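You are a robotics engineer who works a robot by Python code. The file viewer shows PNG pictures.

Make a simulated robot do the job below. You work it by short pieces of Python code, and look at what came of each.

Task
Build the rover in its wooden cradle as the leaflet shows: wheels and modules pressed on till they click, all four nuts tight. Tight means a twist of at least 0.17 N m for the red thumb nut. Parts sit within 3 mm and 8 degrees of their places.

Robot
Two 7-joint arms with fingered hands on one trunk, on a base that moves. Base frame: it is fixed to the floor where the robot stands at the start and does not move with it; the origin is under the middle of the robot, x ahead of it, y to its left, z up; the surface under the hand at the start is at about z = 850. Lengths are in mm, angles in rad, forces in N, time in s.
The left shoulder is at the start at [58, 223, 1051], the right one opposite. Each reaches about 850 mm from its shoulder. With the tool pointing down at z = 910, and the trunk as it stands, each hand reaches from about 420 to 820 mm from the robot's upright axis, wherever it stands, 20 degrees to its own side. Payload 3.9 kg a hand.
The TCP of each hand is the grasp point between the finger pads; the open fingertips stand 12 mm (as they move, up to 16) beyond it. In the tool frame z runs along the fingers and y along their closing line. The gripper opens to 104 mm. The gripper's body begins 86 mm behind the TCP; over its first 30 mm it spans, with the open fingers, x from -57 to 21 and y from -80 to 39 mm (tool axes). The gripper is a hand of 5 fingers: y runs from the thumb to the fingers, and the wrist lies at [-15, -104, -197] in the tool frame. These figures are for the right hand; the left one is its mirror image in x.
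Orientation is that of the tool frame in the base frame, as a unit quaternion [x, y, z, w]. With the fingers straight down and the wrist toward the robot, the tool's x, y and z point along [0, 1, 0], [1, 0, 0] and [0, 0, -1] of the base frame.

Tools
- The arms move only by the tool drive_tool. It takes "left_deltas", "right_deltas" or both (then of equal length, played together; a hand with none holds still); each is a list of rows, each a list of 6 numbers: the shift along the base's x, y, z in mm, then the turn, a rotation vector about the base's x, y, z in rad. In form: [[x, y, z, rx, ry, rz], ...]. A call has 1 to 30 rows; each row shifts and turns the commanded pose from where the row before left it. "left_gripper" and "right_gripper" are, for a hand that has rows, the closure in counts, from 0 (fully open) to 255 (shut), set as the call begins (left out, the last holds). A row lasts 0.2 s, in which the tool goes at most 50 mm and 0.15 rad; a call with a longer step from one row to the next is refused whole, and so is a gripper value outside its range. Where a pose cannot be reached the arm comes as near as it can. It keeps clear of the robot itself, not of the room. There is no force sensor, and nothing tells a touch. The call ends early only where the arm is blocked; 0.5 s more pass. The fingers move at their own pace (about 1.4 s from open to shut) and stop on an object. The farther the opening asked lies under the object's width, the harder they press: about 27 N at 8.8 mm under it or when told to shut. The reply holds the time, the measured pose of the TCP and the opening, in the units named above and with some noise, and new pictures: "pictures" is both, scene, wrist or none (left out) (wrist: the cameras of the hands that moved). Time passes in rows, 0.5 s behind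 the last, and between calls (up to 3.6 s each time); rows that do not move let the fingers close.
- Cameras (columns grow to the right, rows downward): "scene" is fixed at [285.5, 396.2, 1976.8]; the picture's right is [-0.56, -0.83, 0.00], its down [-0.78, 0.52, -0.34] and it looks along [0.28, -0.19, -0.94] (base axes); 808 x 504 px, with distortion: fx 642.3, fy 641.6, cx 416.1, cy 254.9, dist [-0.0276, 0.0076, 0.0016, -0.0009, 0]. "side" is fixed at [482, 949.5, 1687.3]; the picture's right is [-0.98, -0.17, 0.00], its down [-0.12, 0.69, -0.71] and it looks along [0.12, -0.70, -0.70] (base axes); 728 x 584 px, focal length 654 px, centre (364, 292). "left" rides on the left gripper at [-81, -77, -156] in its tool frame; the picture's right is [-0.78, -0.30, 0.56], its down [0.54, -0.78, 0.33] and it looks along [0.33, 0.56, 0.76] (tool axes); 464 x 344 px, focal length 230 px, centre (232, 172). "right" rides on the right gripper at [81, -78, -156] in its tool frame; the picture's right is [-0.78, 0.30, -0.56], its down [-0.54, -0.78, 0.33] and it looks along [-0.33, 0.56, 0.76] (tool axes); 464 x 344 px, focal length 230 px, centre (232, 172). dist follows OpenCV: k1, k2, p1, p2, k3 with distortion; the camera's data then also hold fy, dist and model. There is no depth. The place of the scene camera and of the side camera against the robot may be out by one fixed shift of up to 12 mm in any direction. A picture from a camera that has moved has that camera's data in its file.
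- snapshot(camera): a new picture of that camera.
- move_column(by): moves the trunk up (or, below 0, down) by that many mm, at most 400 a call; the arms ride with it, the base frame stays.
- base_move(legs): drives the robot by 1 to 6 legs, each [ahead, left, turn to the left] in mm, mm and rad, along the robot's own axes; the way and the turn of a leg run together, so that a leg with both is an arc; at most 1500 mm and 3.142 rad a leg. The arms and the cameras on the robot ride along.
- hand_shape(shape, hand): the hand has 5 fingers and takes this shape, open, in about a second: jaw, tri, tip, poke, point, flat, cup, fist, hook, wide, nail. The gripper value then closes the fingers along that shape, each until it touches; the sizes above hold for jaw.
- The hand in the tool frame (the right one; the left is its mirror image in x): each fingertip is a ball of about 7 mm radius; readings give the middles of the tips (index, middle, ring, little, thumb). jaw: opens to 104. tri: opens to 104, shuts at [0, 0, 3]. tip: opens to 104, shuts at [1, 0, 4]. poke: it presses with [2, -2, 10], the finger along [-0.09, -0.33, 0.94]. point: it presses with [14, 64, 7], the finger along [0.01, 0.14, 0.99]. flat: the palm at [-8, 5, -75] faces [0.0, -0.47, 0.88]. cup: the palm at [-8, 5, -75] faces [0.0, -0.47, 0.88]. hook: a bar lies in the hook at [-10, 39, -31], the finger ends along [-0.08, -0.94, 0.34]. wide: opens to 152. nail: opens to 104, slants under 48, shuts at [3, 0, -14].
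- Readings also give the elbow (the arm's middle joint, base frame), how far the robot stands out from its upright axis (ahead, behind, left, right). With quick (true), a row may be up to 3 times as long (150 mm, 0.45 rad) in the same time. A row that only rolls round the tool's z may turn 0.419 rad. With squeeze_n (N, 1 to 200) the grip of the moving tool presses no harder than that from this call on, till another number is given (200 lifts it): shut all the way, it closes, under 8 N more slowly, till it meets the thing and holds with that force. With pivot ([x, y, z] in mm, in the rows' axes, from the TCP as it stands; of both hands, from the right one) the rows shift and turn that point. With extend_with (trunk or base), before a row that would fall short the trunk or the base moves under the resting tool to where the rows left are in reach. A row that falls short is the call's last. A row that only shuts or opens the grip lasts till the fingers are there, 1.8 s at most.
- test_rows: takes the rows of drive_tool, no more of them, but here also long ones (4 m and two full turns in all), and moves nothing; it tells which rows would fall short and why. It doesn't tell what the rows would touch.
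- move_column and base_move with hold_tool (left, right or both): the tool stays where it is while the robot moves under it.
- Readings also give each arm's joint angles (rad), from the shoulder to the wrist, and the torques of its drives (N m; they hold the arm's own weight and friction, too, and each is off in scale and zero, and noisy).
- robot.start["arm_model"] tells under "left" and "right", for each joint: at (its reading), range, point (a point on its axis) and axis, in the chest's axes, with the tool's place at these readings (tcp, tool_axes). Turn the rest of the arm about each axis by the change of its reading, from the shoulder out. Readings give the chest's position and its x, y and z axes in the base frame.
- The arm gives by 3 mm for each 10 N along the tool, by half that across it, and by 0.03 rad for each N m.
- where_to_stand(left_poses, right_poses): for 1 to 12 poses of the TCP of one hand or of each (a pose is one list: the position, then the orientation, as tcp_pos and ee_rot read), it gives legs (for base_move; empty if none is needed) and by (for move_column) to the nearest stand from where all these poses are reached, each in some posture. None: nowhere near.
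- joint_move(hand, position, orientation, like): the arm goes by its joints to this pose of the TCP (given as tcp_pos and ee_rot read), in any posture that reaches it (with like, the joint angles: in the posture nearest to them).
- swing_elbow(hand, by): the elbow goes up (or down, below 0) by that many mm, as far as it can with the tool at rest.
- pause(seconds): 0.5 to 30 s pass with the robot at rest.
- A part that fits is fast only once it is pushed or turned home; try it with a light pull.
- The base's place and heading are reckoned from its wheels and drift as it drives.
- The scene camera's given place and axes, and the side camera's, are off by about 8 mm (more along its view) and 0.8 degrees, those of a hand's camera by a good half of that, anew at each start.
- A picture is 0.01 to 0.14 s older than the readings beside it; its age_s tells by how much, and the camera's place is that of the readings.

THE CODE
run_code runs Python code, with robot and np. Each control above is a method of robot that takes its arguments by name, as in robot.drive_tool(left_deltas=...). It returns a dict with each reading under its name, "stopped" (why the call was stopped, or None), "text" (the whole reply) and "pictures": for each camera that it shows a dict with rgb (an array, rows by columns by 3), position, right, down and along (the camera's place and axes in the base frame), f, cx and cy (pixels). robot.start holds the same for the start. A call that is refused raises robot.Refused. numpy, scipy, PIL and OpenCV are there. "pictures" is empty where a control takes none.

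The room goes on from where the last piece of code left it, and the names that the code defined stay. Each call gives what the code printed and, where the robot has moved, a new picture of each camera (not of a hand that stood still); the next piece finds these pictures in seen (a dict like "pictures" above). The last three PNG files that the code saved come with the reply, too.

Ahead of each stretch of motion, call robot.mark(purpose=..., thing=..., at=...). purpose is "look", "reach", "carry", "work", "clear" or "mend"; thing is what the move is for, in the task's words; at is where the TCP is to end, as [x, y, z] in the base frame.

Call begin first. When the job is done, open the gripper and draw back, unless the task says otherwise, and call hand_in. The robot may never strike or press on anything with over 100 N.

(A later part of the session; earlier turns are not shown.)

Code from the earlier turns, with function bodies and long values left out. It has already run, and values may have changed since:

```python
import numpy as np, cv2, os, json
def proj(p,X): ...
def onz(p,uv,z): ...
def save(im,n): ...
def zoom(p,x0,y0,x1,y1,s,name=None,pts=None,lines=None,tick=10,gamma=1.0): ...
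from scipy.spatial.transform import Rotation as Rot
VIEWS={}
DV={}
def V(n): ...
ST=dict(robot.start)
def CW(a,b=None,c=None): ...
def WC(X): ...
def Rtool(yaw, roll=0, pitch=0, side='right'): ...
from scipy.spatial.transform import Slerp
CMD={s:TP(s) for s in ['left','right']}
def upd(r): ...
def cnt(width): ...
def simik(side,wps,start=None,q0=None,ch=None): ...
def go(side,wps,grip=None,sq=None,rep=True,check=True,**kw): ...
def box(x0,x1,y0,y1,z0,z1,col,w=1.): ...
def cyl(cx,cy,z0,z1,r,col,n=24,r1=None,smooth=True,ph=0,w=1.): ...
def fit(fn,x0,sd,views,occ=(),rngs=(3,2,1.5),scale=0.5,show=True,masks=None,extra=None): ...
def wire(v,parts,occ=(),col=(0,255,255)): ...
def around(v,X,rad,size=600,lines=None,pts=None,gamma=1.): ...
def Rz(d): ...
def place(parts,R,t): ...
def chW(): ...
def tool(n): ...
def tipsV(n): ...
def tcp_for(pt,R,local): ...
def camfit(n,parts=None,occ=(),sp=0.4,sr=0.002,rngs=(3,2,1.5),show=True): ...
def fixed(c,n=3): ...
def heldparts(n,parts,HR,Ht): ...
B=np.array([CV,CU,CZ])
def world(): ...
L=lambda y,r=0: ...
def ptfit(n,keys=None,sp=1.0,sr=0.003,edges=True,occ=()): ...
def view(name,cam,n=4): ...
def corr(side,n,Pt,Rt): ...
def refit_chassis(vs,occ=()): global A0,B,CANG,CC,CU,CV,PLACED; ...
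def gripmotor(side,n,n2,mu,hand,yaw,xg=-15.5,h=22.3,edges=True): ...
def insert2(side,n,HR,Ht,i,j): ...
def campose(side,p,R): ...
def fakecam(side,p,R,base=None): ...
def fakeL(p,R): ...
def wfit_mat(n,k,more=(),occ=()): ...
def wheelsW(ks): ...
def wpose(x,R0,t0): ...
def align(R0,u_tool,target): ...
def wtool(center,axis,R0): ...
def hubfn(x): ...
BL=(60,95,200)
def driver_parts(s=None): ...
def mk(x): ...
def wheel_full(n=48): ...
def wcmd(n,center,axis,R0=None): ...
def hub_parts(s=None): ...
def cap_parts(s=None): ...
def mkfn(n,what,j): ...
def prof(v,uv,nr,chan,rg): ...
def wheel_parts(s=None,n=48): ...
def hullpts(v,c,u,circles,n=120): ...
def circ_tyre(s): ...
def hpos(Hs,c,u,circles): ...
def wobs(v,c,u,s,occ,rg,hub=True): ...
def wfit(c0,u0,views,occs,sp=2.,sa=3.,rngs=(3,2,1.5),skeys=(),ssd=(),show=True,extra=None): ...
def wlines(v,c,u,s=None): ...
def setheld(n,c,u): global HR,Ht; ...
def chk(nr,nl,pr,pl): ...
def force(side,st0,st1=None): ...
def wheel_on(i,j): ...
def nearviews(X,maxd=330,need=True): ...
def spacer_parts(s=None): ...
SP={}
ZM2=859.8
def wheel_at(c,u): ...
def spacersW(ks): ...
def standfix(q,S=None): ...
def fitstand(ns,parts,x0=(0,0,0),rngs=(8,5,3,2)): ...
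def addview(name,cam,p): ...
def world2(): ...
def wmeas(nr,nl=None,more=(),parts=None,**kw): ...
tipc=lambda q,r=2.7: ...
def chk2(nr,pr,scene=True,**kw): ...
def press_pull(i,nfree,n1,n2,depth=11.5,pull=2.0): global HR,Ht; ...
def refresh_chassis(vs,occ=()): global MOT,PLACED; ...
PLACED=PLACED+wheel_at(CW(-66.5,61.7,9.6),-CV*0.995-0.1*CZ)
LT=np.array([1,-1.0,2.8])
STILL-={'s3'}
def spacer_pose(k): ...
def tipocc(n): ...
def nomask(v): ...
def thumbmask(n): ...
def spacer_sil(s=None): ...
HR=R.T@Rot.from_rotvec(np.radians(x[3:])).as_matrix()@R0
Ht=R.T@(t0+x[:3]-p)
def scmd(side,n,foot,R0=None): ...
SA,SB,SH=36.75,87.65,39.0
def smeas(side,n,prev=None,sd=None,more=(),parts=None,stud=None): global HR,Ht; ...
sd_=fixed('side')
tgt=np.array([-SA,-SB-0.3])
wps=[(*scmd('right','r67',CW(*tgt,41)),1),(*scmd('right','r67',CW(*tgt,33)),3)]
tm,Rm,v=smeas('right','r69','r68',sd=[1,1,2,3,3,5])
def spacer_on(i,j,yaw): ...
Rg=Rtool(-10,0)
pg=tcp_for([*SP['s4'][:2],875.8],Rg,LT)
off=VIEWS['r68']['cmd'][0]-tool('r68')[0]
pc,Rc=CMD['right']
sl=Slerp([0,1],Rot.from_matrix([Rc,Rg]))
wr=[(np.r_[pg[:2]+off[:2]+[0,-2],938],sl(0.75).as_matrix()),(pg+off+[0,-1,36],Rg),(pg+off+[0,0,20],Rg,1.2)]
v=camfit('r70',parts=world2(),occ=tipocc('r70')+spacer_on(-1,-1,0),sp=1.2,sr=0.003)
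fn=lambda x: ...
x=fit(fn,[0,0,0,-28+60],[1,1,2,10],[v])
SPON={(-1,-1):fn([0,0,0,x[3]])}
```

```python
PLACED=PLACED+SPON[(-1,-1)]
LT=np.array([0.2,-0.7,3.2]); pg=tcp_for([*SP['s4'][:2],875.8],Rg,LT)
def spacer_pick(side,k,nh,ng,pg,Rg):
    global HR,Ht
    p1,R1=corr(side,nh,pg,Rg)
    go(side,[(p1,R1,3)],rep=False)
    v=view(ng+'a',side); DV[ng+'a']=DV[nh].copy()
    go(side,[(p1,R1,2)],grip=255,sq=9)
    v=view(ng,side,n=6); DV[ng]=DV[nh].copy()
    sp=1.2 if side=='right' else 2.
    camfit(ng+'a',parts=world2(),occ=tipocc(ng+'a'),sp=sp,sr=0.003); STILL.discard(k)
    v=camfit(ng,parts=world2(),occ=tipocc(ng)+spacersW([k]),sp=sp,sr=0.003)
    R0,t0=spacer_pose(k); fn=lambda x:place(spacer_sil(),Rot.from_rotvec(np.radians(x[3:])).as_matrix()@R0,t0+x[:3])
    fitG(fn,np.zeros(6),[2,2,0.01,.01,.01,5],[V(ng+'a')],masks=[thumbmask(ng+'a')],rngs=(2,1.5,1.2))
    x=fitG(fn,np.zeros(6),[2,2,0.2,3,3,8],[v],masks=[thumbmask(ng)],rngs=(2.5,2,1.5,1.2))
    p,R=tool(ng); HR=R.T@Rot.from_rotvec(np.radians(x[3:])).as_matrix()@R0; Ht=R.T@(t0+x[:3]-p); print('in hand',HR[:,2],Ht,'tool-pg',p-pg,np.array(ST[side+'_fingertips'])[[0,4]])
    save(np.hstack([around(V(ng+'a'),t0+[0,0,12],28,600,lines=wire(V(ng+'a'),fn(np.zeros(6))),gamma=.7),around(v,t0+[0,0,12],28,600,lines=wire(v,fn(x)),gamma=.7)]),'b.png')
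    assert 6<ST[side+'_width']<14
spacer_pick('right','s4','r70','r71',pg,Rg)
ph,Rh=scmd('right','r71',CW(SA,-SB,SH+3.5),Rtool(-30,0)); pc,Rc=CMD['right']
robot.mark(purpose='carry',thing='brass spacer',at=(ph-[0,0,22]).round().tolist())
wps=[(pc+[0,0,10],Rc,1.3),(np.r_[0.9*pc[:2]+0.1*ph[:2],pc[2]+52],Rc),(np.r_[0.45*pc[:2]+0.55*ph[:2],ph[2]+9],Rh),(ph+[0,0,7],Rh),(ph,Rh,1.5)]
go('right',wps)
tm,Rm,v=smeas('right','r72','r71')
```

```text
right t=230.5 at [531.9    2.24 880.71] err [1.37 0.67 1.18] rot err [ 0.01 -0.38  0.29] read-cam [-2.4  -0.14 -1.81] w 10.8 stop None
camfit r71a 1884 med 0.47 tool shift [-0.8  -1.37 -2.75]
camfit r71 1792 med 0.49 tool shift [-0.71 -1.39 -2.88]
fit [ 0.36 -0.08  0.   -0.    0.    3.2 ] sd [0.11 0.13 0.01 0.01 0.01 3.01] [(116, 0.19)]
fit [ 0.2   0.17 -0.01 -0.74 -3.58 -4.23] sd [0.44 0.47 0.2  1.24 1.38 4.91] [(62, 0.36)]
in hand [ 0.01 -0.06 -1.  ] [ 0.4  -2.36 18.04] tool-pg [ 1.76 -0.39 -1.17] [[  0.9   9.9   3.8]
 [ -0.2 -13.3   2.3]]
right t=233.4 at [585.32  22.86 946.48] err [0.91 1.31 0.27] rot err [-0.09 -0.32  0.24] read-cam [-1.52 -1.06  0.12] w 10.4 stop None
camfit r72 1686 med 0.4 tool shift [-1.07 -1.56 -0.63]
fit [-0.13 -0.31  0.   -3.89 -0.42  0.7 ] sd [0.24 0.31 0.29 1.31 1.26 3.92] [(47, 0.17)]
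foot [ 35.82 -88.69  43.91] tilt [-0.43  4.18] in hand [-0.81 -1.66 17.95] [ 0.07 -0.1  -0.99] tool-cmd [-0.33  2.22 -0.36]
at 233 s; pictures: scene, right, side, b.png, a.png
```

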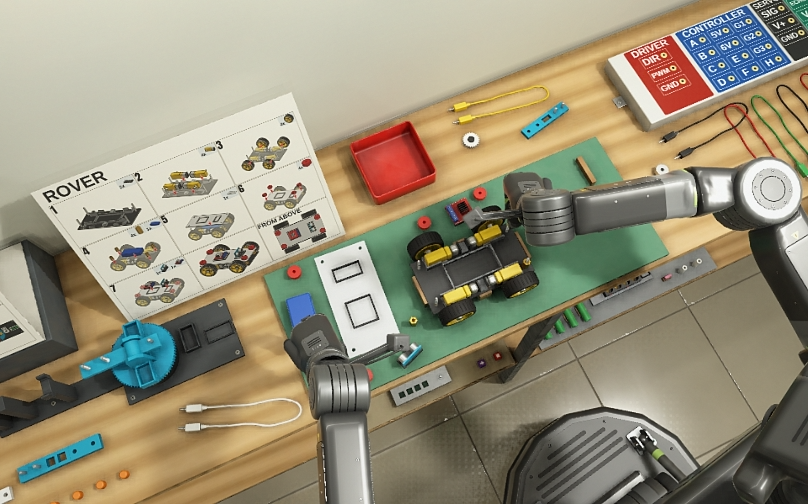

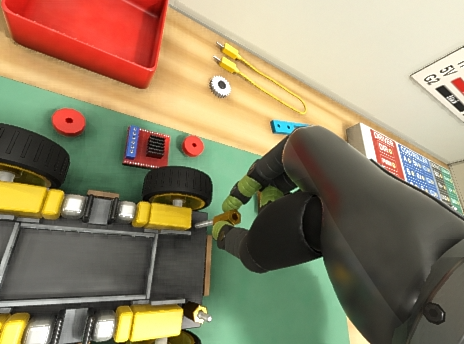

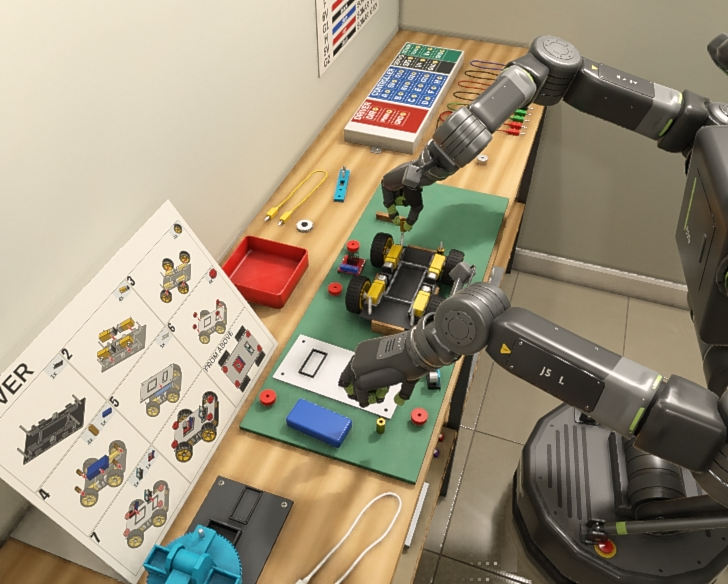

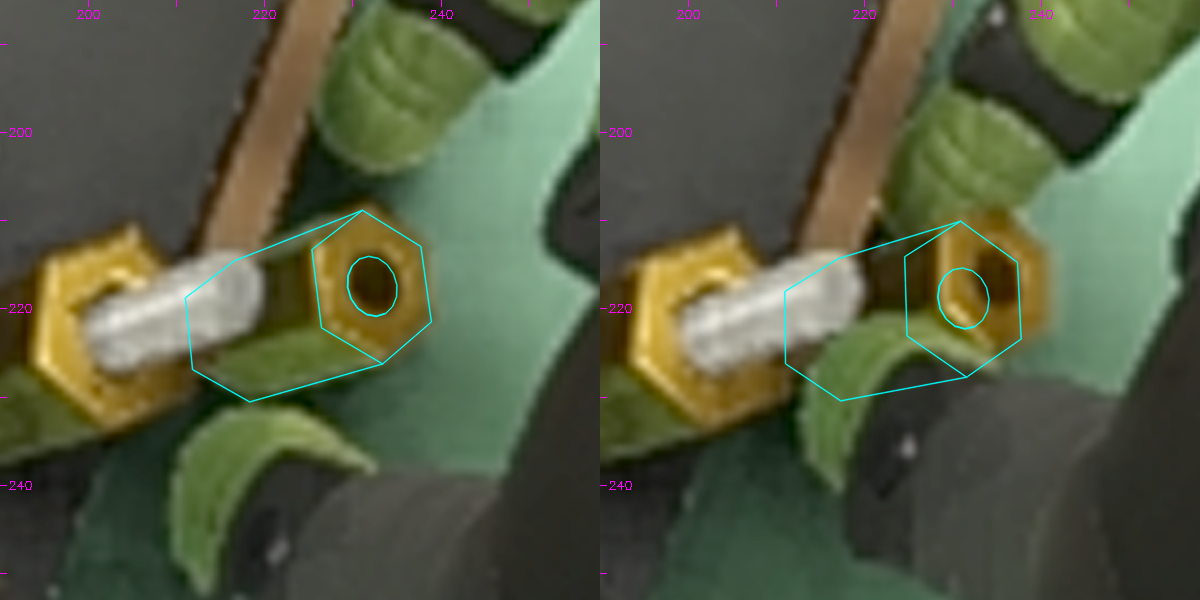

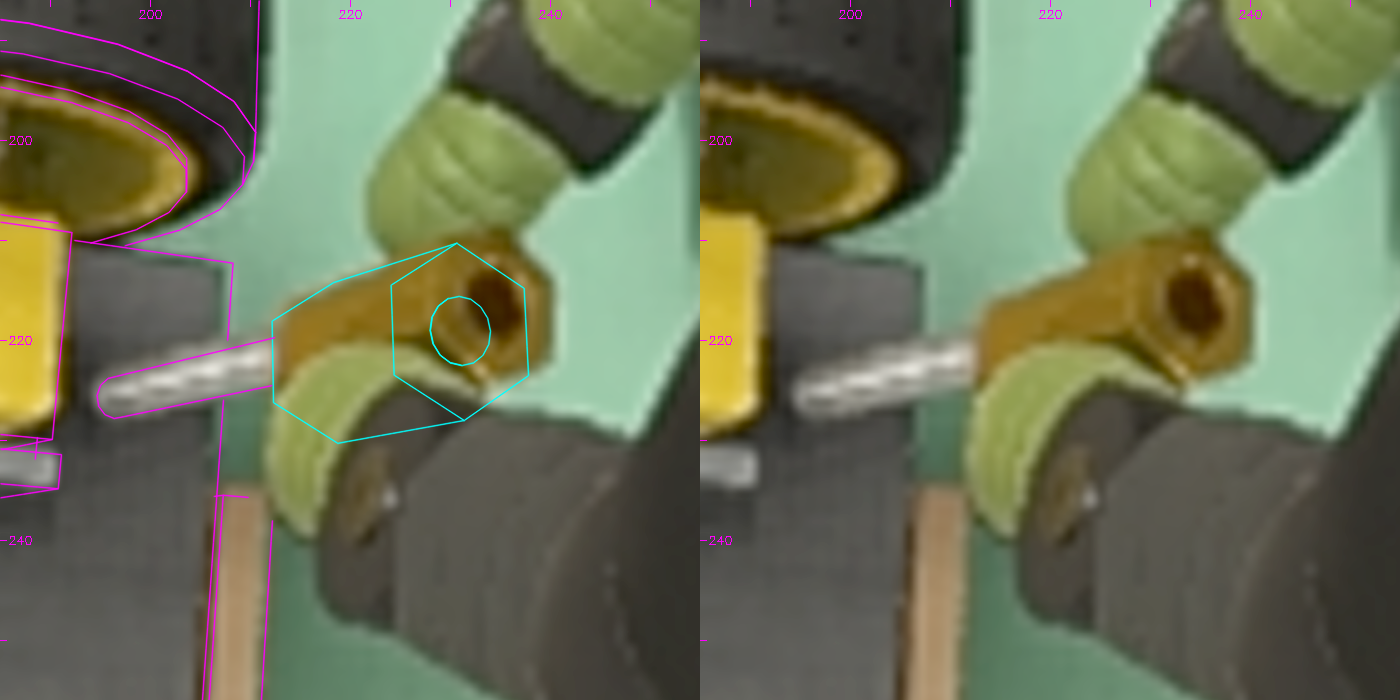

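```python
def darkblob(v,uv,rad=6,r=2.2):
    im=v['rgb'].astype(np.float32); x0,y0=int(uv[0])-14,int(uv[1])-14; c=cv2.resize(im[y0:y0+29,x0:x0+29],None,fx=4,fy=4,interpolation=cv2.INTER_CUBIC)
    ch=c[...,0]+0.6*c[...,1]; yy,xx=np.mgrid[:ch.shape[0],:ch.shape[1]]; X=(xx+.5)/4-.5+x0; Y=(yy+.5)/4-.5+y0
    k=int(r*4*2.1); g=np.mgrid[-k:k+1,-k:k+1]; rr=np.hypot(*g)/4; ang=np.arctan2(*g)
    inner=cv2.filter2D(ch,-1,((rr<r*0.8)/(rr<r*0.8).sum()).astype(np.float32)); outs=[]
    for a in range(6):
        m=(rr>r*1.55)&(rr<r*2.05)&(np.abs((ang-a*np.pi/3+np.pi)%(2*np.pi)-np.pi)<np.pi/6); outs.append(cv2.filter2D(ch,-1,(m/m.sum()).astype(np.float32)))
    s=np.sort(outs,0)[:3].mean(0)-inner; s[np.hypot(X-uv[0],Y-uv[1])>rad]=-1e9; j=np.unravel_index(s.argmax(),s.shape)
    return np.array([X[j],Y[j]]),s[j]
def sfit(n,Rw,tw,sd=None,more=(),mocc=()):
    v=V(n); mid=tw+16*Rw[:,2]
    def T(x): D=Rot.from_rotvec(np.radians(x[3:])).as_matrix(); return D@Rw,mid+x[:3]-16*(D@Rw)[:,2]
    top=tw+23*Rw[:,2]; b,s=darkblob(v,proj(v,top)[0],r=2.3*v['f']/((top-v['position'])@v['along'])*0.85)
    sh=onz(v,b,top[2])-top; sh=np.ravel(sh); mid=mid+sh
    fn=lambda x:place(spacer_sil(),*T(x))
    x=fitG(fn,np.zeros(6),sd or [1,1,0.3,3,3,5],[v]+list(more),occ=mocc,masks=[thumbmask(n)]+[None]*len(more),rngs=(2,1.5,1.2))
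    return (*T(x),fn(x))
def smeas(side,n,prev=None,sd=None,more=(),parts=None,new=True):
    global HR,Ht
    if new: view(n,side,n=6)
    if prev: DV[n]=DV[prev].copy()
    v=camfit(n,parts=parts or world(),occ=tipocc(n)+heldparts(n,spacer_parts(),HR,Ht),sp=1.2 if side=='right' else 2,sr=0.003); p,R=tool(n)
    Rm,tm,pp=sfit(n,R@HR,p+R@Ht,sd,more,tipocc(n) if more else ()); HR=R.T@Rm; Ht=R.T@(tm-p); print('foot',WC(tm),'tilt',np.degrees(B@Rm[:,2])[:2],'in hand',Ht,HR[:,2],'tool-cmd',B@(p-CMD[side][0]))
    ln=lambda v:wire(v,pp)+wire(v,world(),pp+tipocc(n),col=(255,0,255))
    save(np.hstack([around(v_,tm+[0,0,4],30,600,lines=ln(v_),gamma=.7) for v_ in [v]+list(more)]+[around(v,tm+[0,0,4],30,600,gamma=.7)]),'a.png'); return tm,Rm,v
R0,t0=spacer_pose('s4'); Rm,tm,pp=sfit('r71',R0,t0,[1,1,0.2,2,2,6]); p,R=tool('r71'); HR=R.T@Rm; Ht=R.T@(tm-p); print(Ht,HR[:,2])
tm,Rm,v=smeas('right','r72',new=False,sd=[1,1,.7,3,3,5],more=[fixed('side',6)])
```

```text
fit [ 0.46 -0.5   0.01 -1.19  0.04 -2.92] sd [0.21 0.21 0.2  1.03 1.29 3.95] [(76, 0.28)]
[-2.43 -0.47 18.  ] [ 0.03 -0.   -1.  ]
camfit r72 1687 med 0.39 tool shift [-1.07 -1.57 -0.63]
fit [ 0.39  0.24  0.06  3.43  1.47 -4.09] sd [0.19 0.41 0.58 1.24 1.07 3.72] [(48, 0.18), (30, 0.47)]
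foot [ 35.78 -88.67  43.9 ] tilt [ 6.16 -3.46] in hand [-0.8  -1.71 17.95] [-0.02  0.05 -1.  ] tool-cmd [-0.33  2.21 -0.36]
at 233 s; pictures: a.png
```

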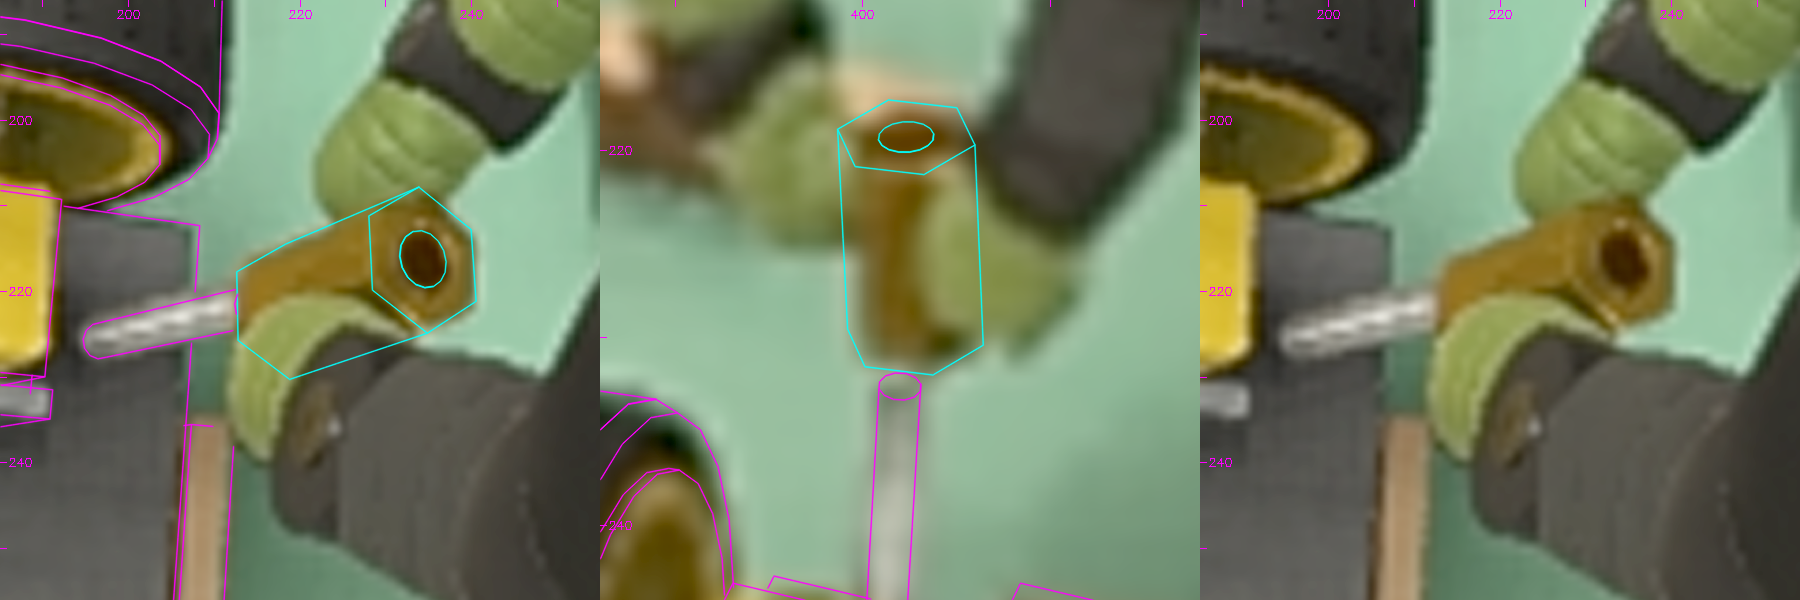

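```python
go('right',[(*scmd('right','r72',CW(SA,-SB,41)),2)],ease=False)
tm,Rm,v=smeas('right','r73','r72',sd=[1,1,.3,2,2,5],more=[fixed('side',6)])
```

```text
right t=234.5 at [583.79  24.7  944.7 ] err [-0.01  0.92  1.18] rot err [-0.13 -0.18  0.05] read-cam [-0.89 -0.7   0.2 ] w 10.4 stop None
camfit r73 1498 med 0.39 tool shift [-0.74 -1.59 -0.58]
fit [ 0.57 -0.18  0.03  0.21 -0.24 -3.76] sd [0.18 0.29 0.29 1.08 0.94 3.45] [(45, 0.13), (30, 0.3)]
foot [ 36.31 -87.98  41.99] tilt [-0.32 -0.18] in hand [-0.6  -1.74 17.92] [-0.02  0.05 -1.  ] tool-cmd [-0.85  1.7   0.6 ]
at 234 s; pictures: scene, right, side, a.png
```

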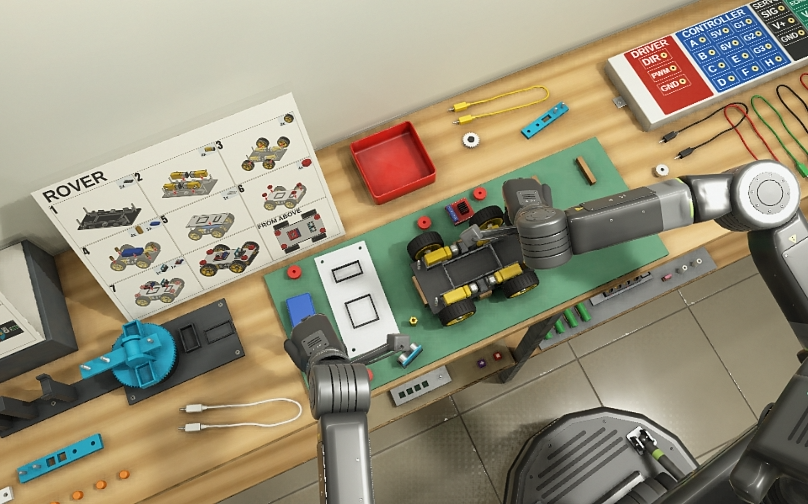

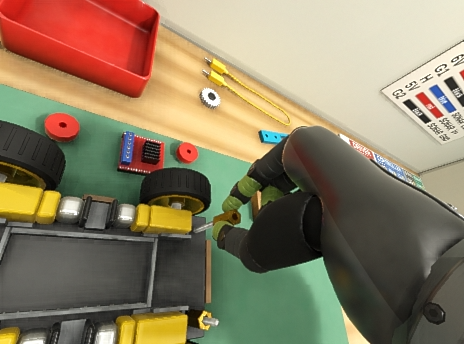

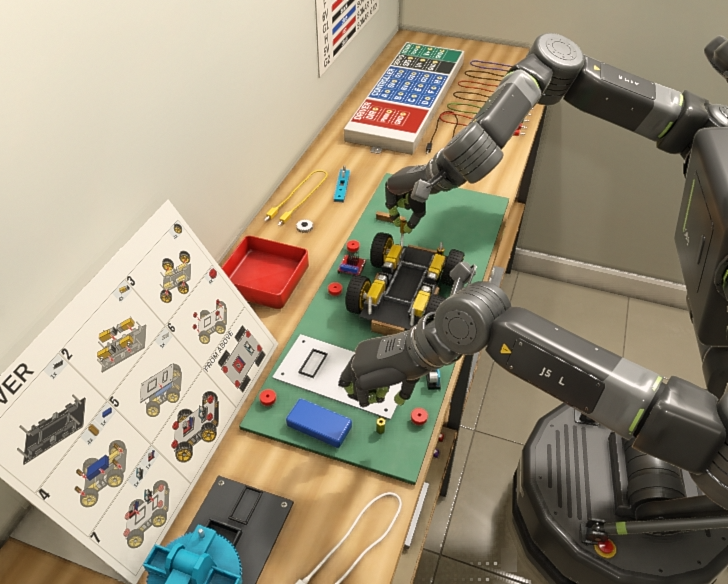

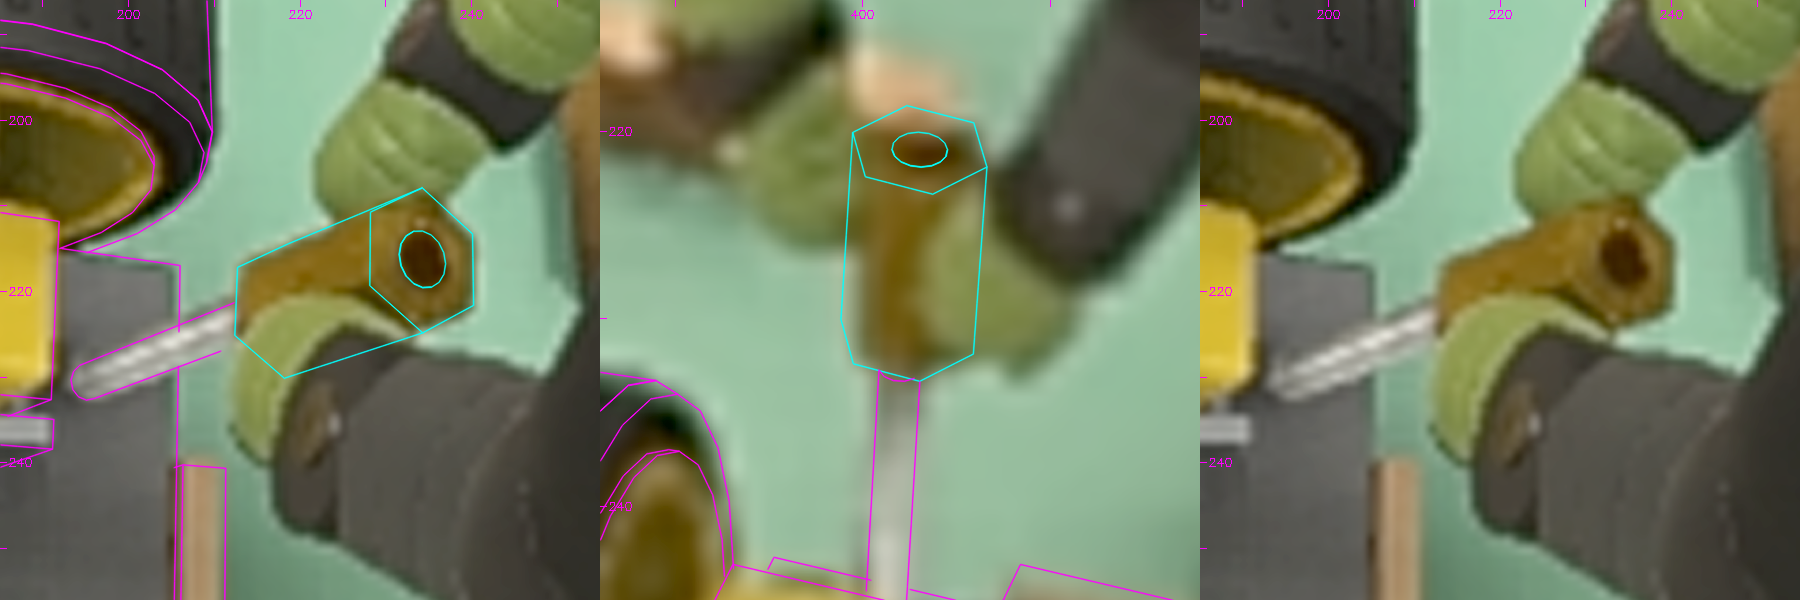

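```python
go('right',[(*scmd('right','r73',CW(SA,-SB,40)),1),(*scmd('right','r73',CW(SA,-SB,33)),3)],ease=False)
F=B@force('right',VIEWS['r73']['st']); print(F)
H0=Ht.copy(); tm,Rm,v=smeas('right','r74','r73',sd=[1,1,2,3,3,5])
if abs(F[2])<2.5 and WC(tm)[2]<35.5:
    pc,Rc=CMD['right']; go('right',[(pc-[0,0,13],Rc,3)],ease=False); print(B@force('right',VIEWS['r73']['st']))
    tm,Rm,v=smeas('right','r75','r74',sd=[1,1,2,3,3,5])
```

```text
right t=235.6 at [584.62  25.21 933.49] err [ 0.22  1.14 -1.03] rot err [ 0.07 -0.4   0.08] read-cam [-0.82 -0.01  1.71] w 10.4 stop None
[-0.83  0.01  0.7 ]
camfit r74 1465 med 0.4 tool shift [-0.83 -1.69  0.73]
fit [ 0.52 -0.04  0.37 -0.02 -0.32 -1.98] sd [0.28 0.79 1.06 1.24 0.95 2.96] [(65, 0.14)]
foot [ 36.98 -87.24  32.47] tilt [-0.55 -0.29] in hand [-0.43 -1.75 17.54] [-0.03  0.04 -1.  ] tool-cmd [-0.73  1.84 -0.3 ]
right t=236.5 at [585.09  25.57 922.62] err [0.69 1.5  1.1 ] rot err [-0.01 -0.37  0.  ] read-cam [-1.99 -0.77  0.08] w 10.4 stop None
[-2.4  -0.75  1.3 ]
camfit r75 1452 med 0.38 tool shift [-1.42 -2.21 -0.1 ]
fit [ 0.41 -0.07  0.36 -0.44  0.2   0.22] sd [0.28 0.79 1.06 1.35 1.02 3.08] [(64, 0.13)]
foot [ 36.85 -87.37  21.12] tilt [-0.39  0.27] in hand [-0.36 -1.78 17.18] [-0.02  0.04 -1.  ] tool-cmd [-0.82  1.66  1.  ]
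at 236 s; pictures: scene, right, side, a.png
```

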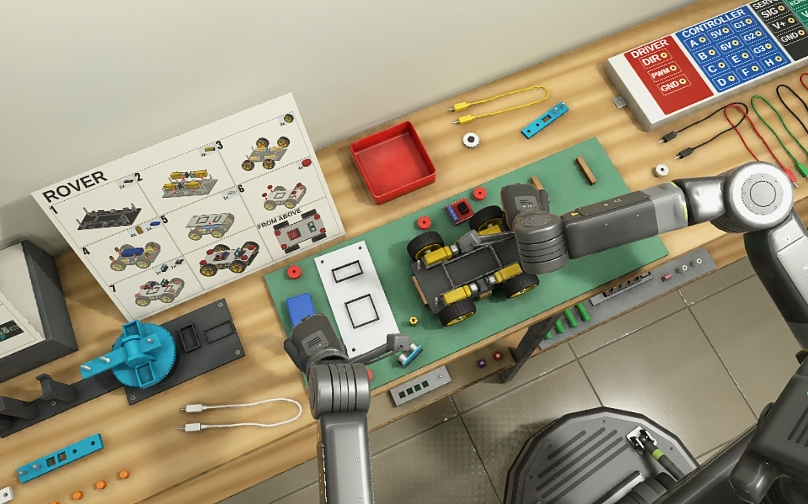

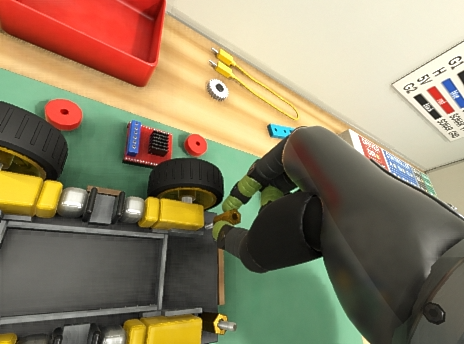

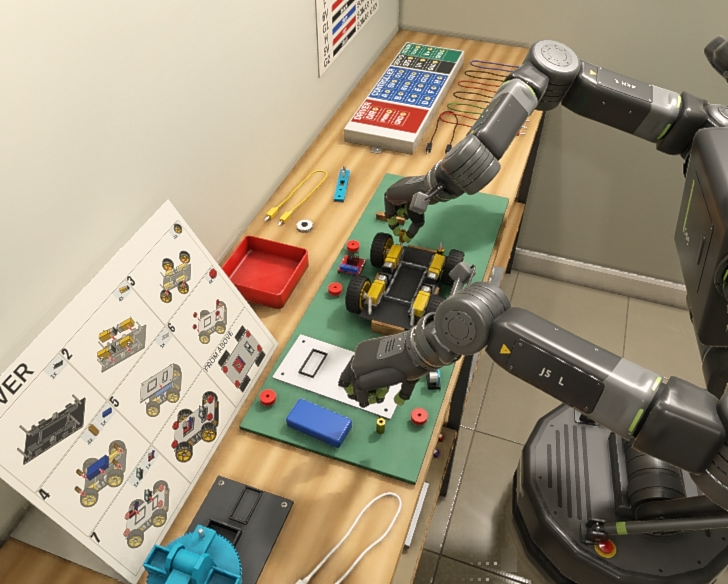

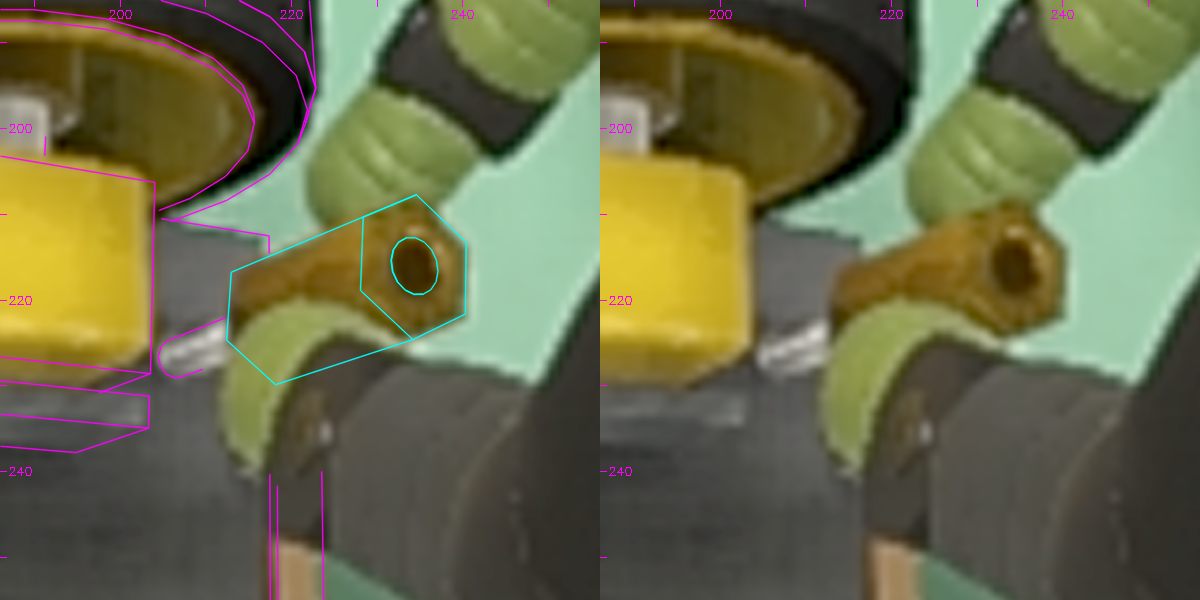

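```python
pc,Rc=CMD['right']; pw=np.array([632,-48,955.]); Rw_=Rtool(72,0)
robot.mark(purpose='clear',thing='brass spacer',at=pw.tolist())
wr=[(pc,Rc,2),(pc+[0,0,24],Rc,1.3),(pw,Rw_)]
simik('right',wr[1:])
go('right',wr,grip=cnt(27),ease=False)
Rg=L(-1); LTl=np.array([-0.2,-0.7,3.2]); pg=tcp_for([*SP['s1'][:2],875.8],Rg,LTl)
robot.mark(purpose='reach',thing='brass spacer',at=pg.round().tolist())
r=upd(robot.hand_shape(shape='tip',hand='left')); print(ST['left_fingertips'],ST['left_width'])
view('r76','right'); camfit('r76',parts=world2(),occ=tipocc('r76')+spacer_on(1,-1,0),sp=1.2,sr=0.003)
fn=lambda x:place(spacer_parts(),Rz(x[3]),CW(SA,-SB,0)+x[:3]@B)
x=fit(fn,[0,0,0,0],[1,1,2,10],[V('r76')],occ=world()); SPON[(1,-1)]=fn([0,0,0,x[3]]); PLACED=PLACED+SPON[(1,-1)]
view('l52','left'); v=ptfit('l52',sp=2,sr=0.004); print(tool('l52')[0]-pg)
save(np.hstack([zoom(V('r76'),0,0,464,344,1.7,lines=wire(V('r76'),world2())),zoom(v,0,0,464,344,1.7,lines=wire(v,world2()))]),'a.png')
```

```text
[584.  24. 946.] q [ 2.04  0.1  -1.72  1.36  1.21 -1.67  1.74] err 0.0 0.000 elbow [ 361. -206. 1146.] wrist [ 481.   72. 1138.]
[632. -48. 955.] q [ 1.83  0.38 -1.38  0.97  1.91 -1.29 -0.68] err 0.0 0.000 elbow [ 357. -297. 1084.] wrist [ 614. -152. 1152.]
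right t=241.3 at [632.9  -46.45 955.56] err [0.9  1.55 0.56] rot err [0.57 0.19 0.15] read-cam [-1.6  -0.35 -0.36] w 28.4 stop None
[[-1.1, 58.7, 2.6], [9.1, -5.0, -45.5], [24.3, -6.8, -54.8], [36.2, -7.5, -61.3], [0.3, -58.5, 2.3]] 92.8
camfit r76 1535 med 0.36 tool shift [-0.34 -0.69 -0.45]
fit [ 0.31 -0.34 -0.31  0.11] sd [0.27 0.75 1.26 4.97] [(70, 0.39)]
ptfit l52 ['hFL', 'hFR', 'n1', 's1'] edges 72 shift [-1.73 -1.09  0.4 ] rms 0.04
[ 0.12 -1.82 65.38]
at 248 s; pictures: scene, right, left, side, a.png
```

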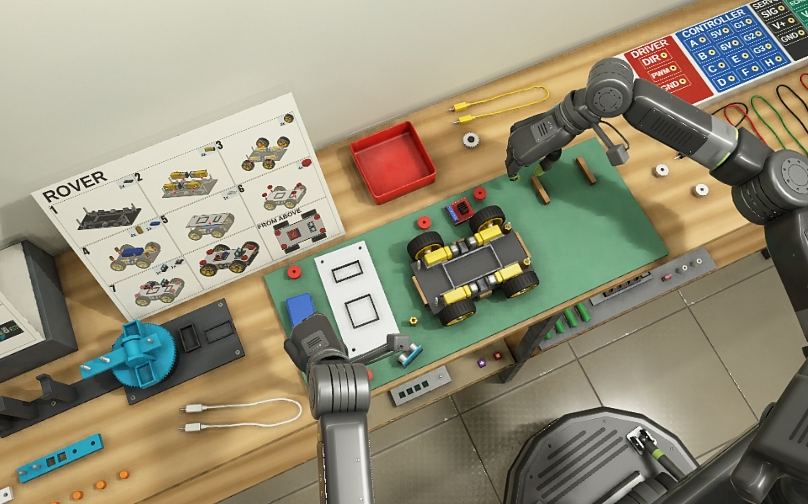

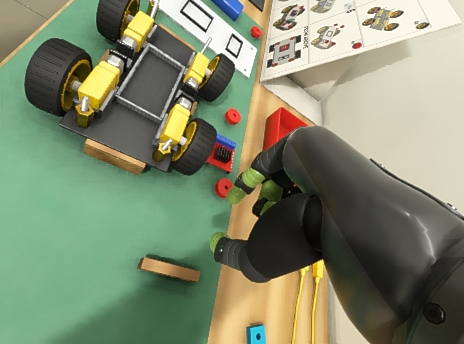

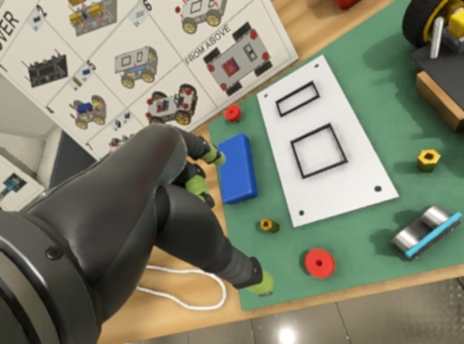

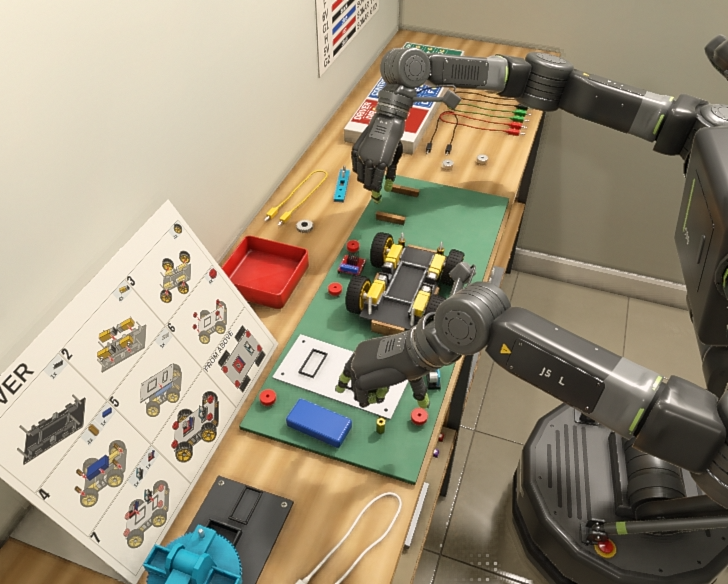

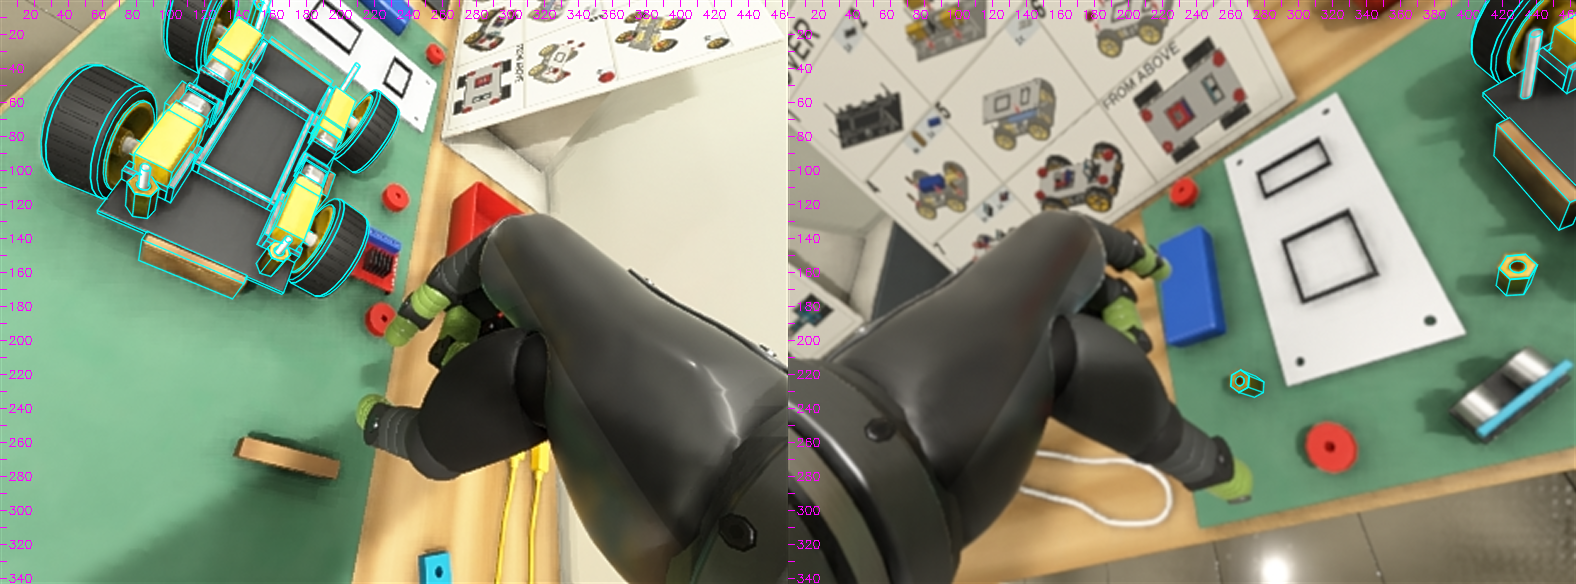

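```python
ims=[]
for n,X,rad in [('r53',[545,300,864],45),('r54',[545,300,864],45),('r61',[560,300,864],45),('l46',[545,300,864],35),('l46',[610,320,866],40),('r46',[684,306,866],35),('r25',[610,320,866],40),('l34',[560,370,866],40)]:
    ims.append(around(V(n),X,rad,450,gamma=1.0))
save(np.vstack([np.hstack(ims[:4]),np.hstack(ims[4:])]),'a.png')
print(nearviews([633,317,864],330)); print(nearviews([648,413,870],400)); print(nearviews([493,295,875],300))
```

```text
[(209, 'r12'), (214, 'r10'), (216, 'r11'), (216, 'r9'), (218, 'r13'), (219, 'r7'), (224, 'r8'), (233, 'r25'), (249, 'r24'), (251, 'r23'), (255, 'r22'), (256, 'l49'), (260, 'l47'), (260, 'l48'), (260, 'l50'), (261, 'l46'), (268, 'l52'), (298, 'r21'), (304, 'r46'), (304, 'r48'), (305, 'r47'), (318, 'r45')]
[(276, 'l49'), (280, 'l47'), (280, 'l48'), (280, 'l50'), (281, 'l46'), (286, 'r25'), (301, 'r24'), (302, 'l52'), (304, 'r23'), (309, 'r22'), (332, 'r21'), (354, 'r46'), (354, 'r48'), (356, 'r47'), (369, 'r45')]
[(143, 'r10'), (145, 'r13'), (145, 'r9'), (153, 'r8'), (154, 'r7'), (161, 'r25'), (174, 'l52'), (177, 'r24'), (181, 'r23'), (185, 'r22'), (223, 'r63'), (226, 'r64'), (228, 'r62'), (234, 'r61'), (240, 'r60'), (257, 'l51'), (265, 'r66'), (284, 'r65'), (291, 'r56'), (292, 'r57'), (293, 'r55'), (297, 'r68'), (298, 'r67')]
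at 248 s; pictures: a.png
```

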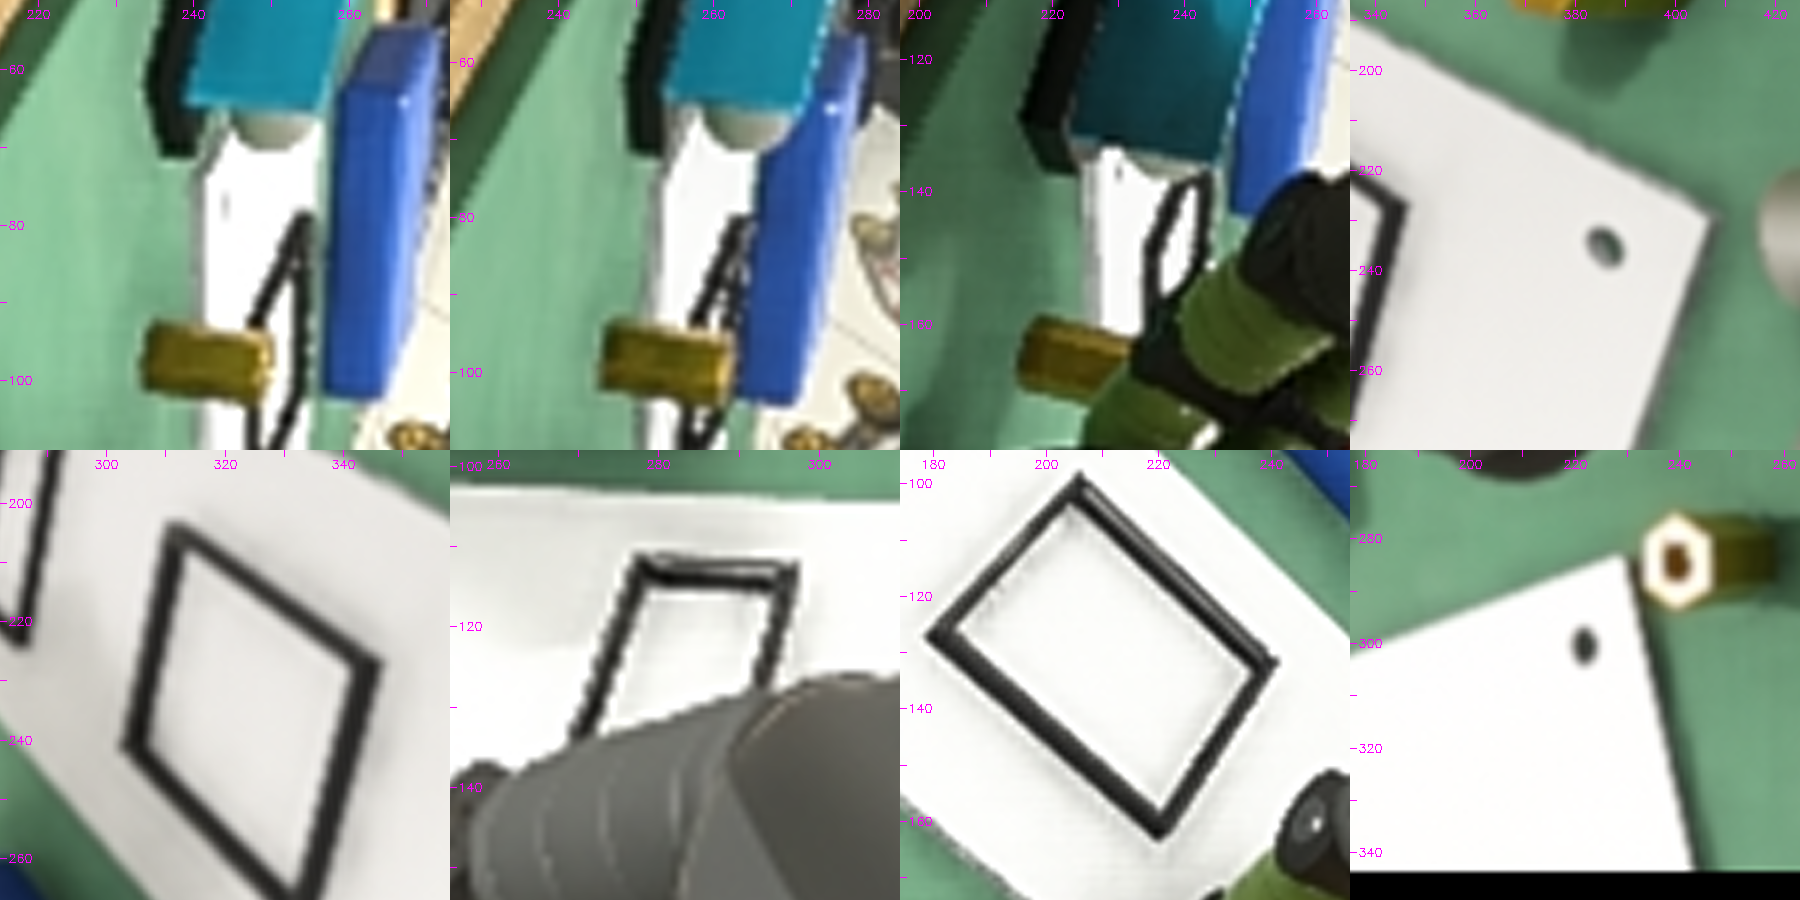

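```python
WT=(245,243,240); FRM=(40,40,42)
KS=dict(L=99.7,W=49.,t=3.5,hx=87.65,hy=36.75,hr=2.9,fh=3.,fw=2.5,bx=-27.,bl=24.,bw=23.5,sx=52.,sl=12.5,sw=25.5)
def frame(cx,l,w,fw,z0,z1): return [box(cx-l,cx+l,w-fw,w,z0,z1,FRM),box(cx-l,cx+l,-w,-w+fw,z0,z1,FRM),box(cx-l,cx-l+fw,-w,w,z0,z1,FRM),box(cx+l-fw,cx+l,-w,w,z0,z1,FRM)]
def deck_parts(s=None):
    s=s or KS  # x toward the narrow frame, z=0 on top
    return [box(-s['L'],s['L'],-s['W'],s['W'],-s['t'],-.02,(150,150,150)),box(-s['L'],s['L'],-s['W'],s['W'],-.02,0,WT)]+[cyl(i*s['hx'],j*s['hy'],0,.02,s['hr'],(70,80,75),12) for i in(-1,1) for j in(-1,1)]+frame(s['bx'],s['bl'],s['bw'],s['fw'],0,s['fh'])+frame(s['sx'],s['sl'],s['sw'],s['fw'],0,s['fh'])
names=['r12','r25','r22','l46','l52','r46','r45','r54','r61','r65','r58','r51']
vs=[V(n) for n in names]; kk=list(KS)
def mk(x): return place(deck_parts(dict(zip(kk,x[4:]))),Rz(x[3]),x[:3])
x0=[633.7,317.3,864,-12.5]+[KS[k] for k in kk]
x=fit(mk,x0,[1,1,1,1]+[1,1,1,.5,.5,.5,1,.7,1,1,1,1,1,1],vs,occ=world(),rngs=(2.5,2,1.5))
print(dict(zip(kk,x[4:].round(2).tolist()))); DK_=x[:4].copy(); KS.update(zip(kk,x[4:])); DECKP=mk(x)
BS=dict(L=44.,W=21.,H=18.)
def batt_parts(s=None):
    s=s or BS; return [box(-s['L'],s['L'],-s['W'],s['W'],0,s['H'],BL)]
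vb_=[V(n) for n in ['l46','l52','r25','r22','r46','r54','r61','r65','r58']]+[fixed('scene'),fixed('side')]
mb=lambda x:place(batt_parts(dict(L=x[3],W=x[4],H=x[5])),Rz(x[2]),[x[0],x[1],ZM2])
xb=fit(mb,[648,413,-14,44,21,18],[3,3,4,2,2,2],vb_[:-2],occ=world(),rngs=(4,3,2,1.5))
ims=[around(V(n),[633,340,864],120,600,lines=wire(V(n),DECKP+mb(xb),world())) for n in('r25','l46','l52','r46')]
save(np.vstack([np.hstack(ims[:2]),np.hstack(ims[2:])]),'a.png')
```

```text
fit [633.7  317.48 864.05 -12.56  99.75  49.03   5.39  87.57  36.96   2.82   5.67   0.46 -27.79  24.16  23.35  50.95  12.33  25.61] sd [0.05 0.03 0.04 0.02 0.05 0.03 0.25 0.12 0.12 0.08 0.06 0.06 0.07 0.06 0.05 0.1  0.08 0.12] [(1201, 0.5), (666, 0.24), (703, 0.13), (951, 0.38), (1016, 0.23), (672, 0.23), (628, 0.26), (71, 0.26), (120, 0.39), (552, 0.25), (548, 0.24), (525, 0.21)]
{'L': 99.75, 'W': 49.03, 't': 5.39, 'hx': 87.57, 'hy': 36.96, 'hr': 2.82, 'fh': 5.67, 'fw': 0.46, 'bx': -27.79, 'bl': 24.16, 'bw': 23.35, 'sx': 50.95, 'sl': 12.33, 'sw': 25.61}
fit [649.27 419.01 -15.5   43.95  21.13  17.73] sd [0.15 0.21 0.28 0.13 0.16 0.15] [(82, 0.97), (100, 0.74), (136, 0.26), (126, 0.27), (112, 0.27), (65, 0.72), (57, 0.78), (93, 0.46), (87, 0.47)]
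at 253 s; pictures: a.png
```

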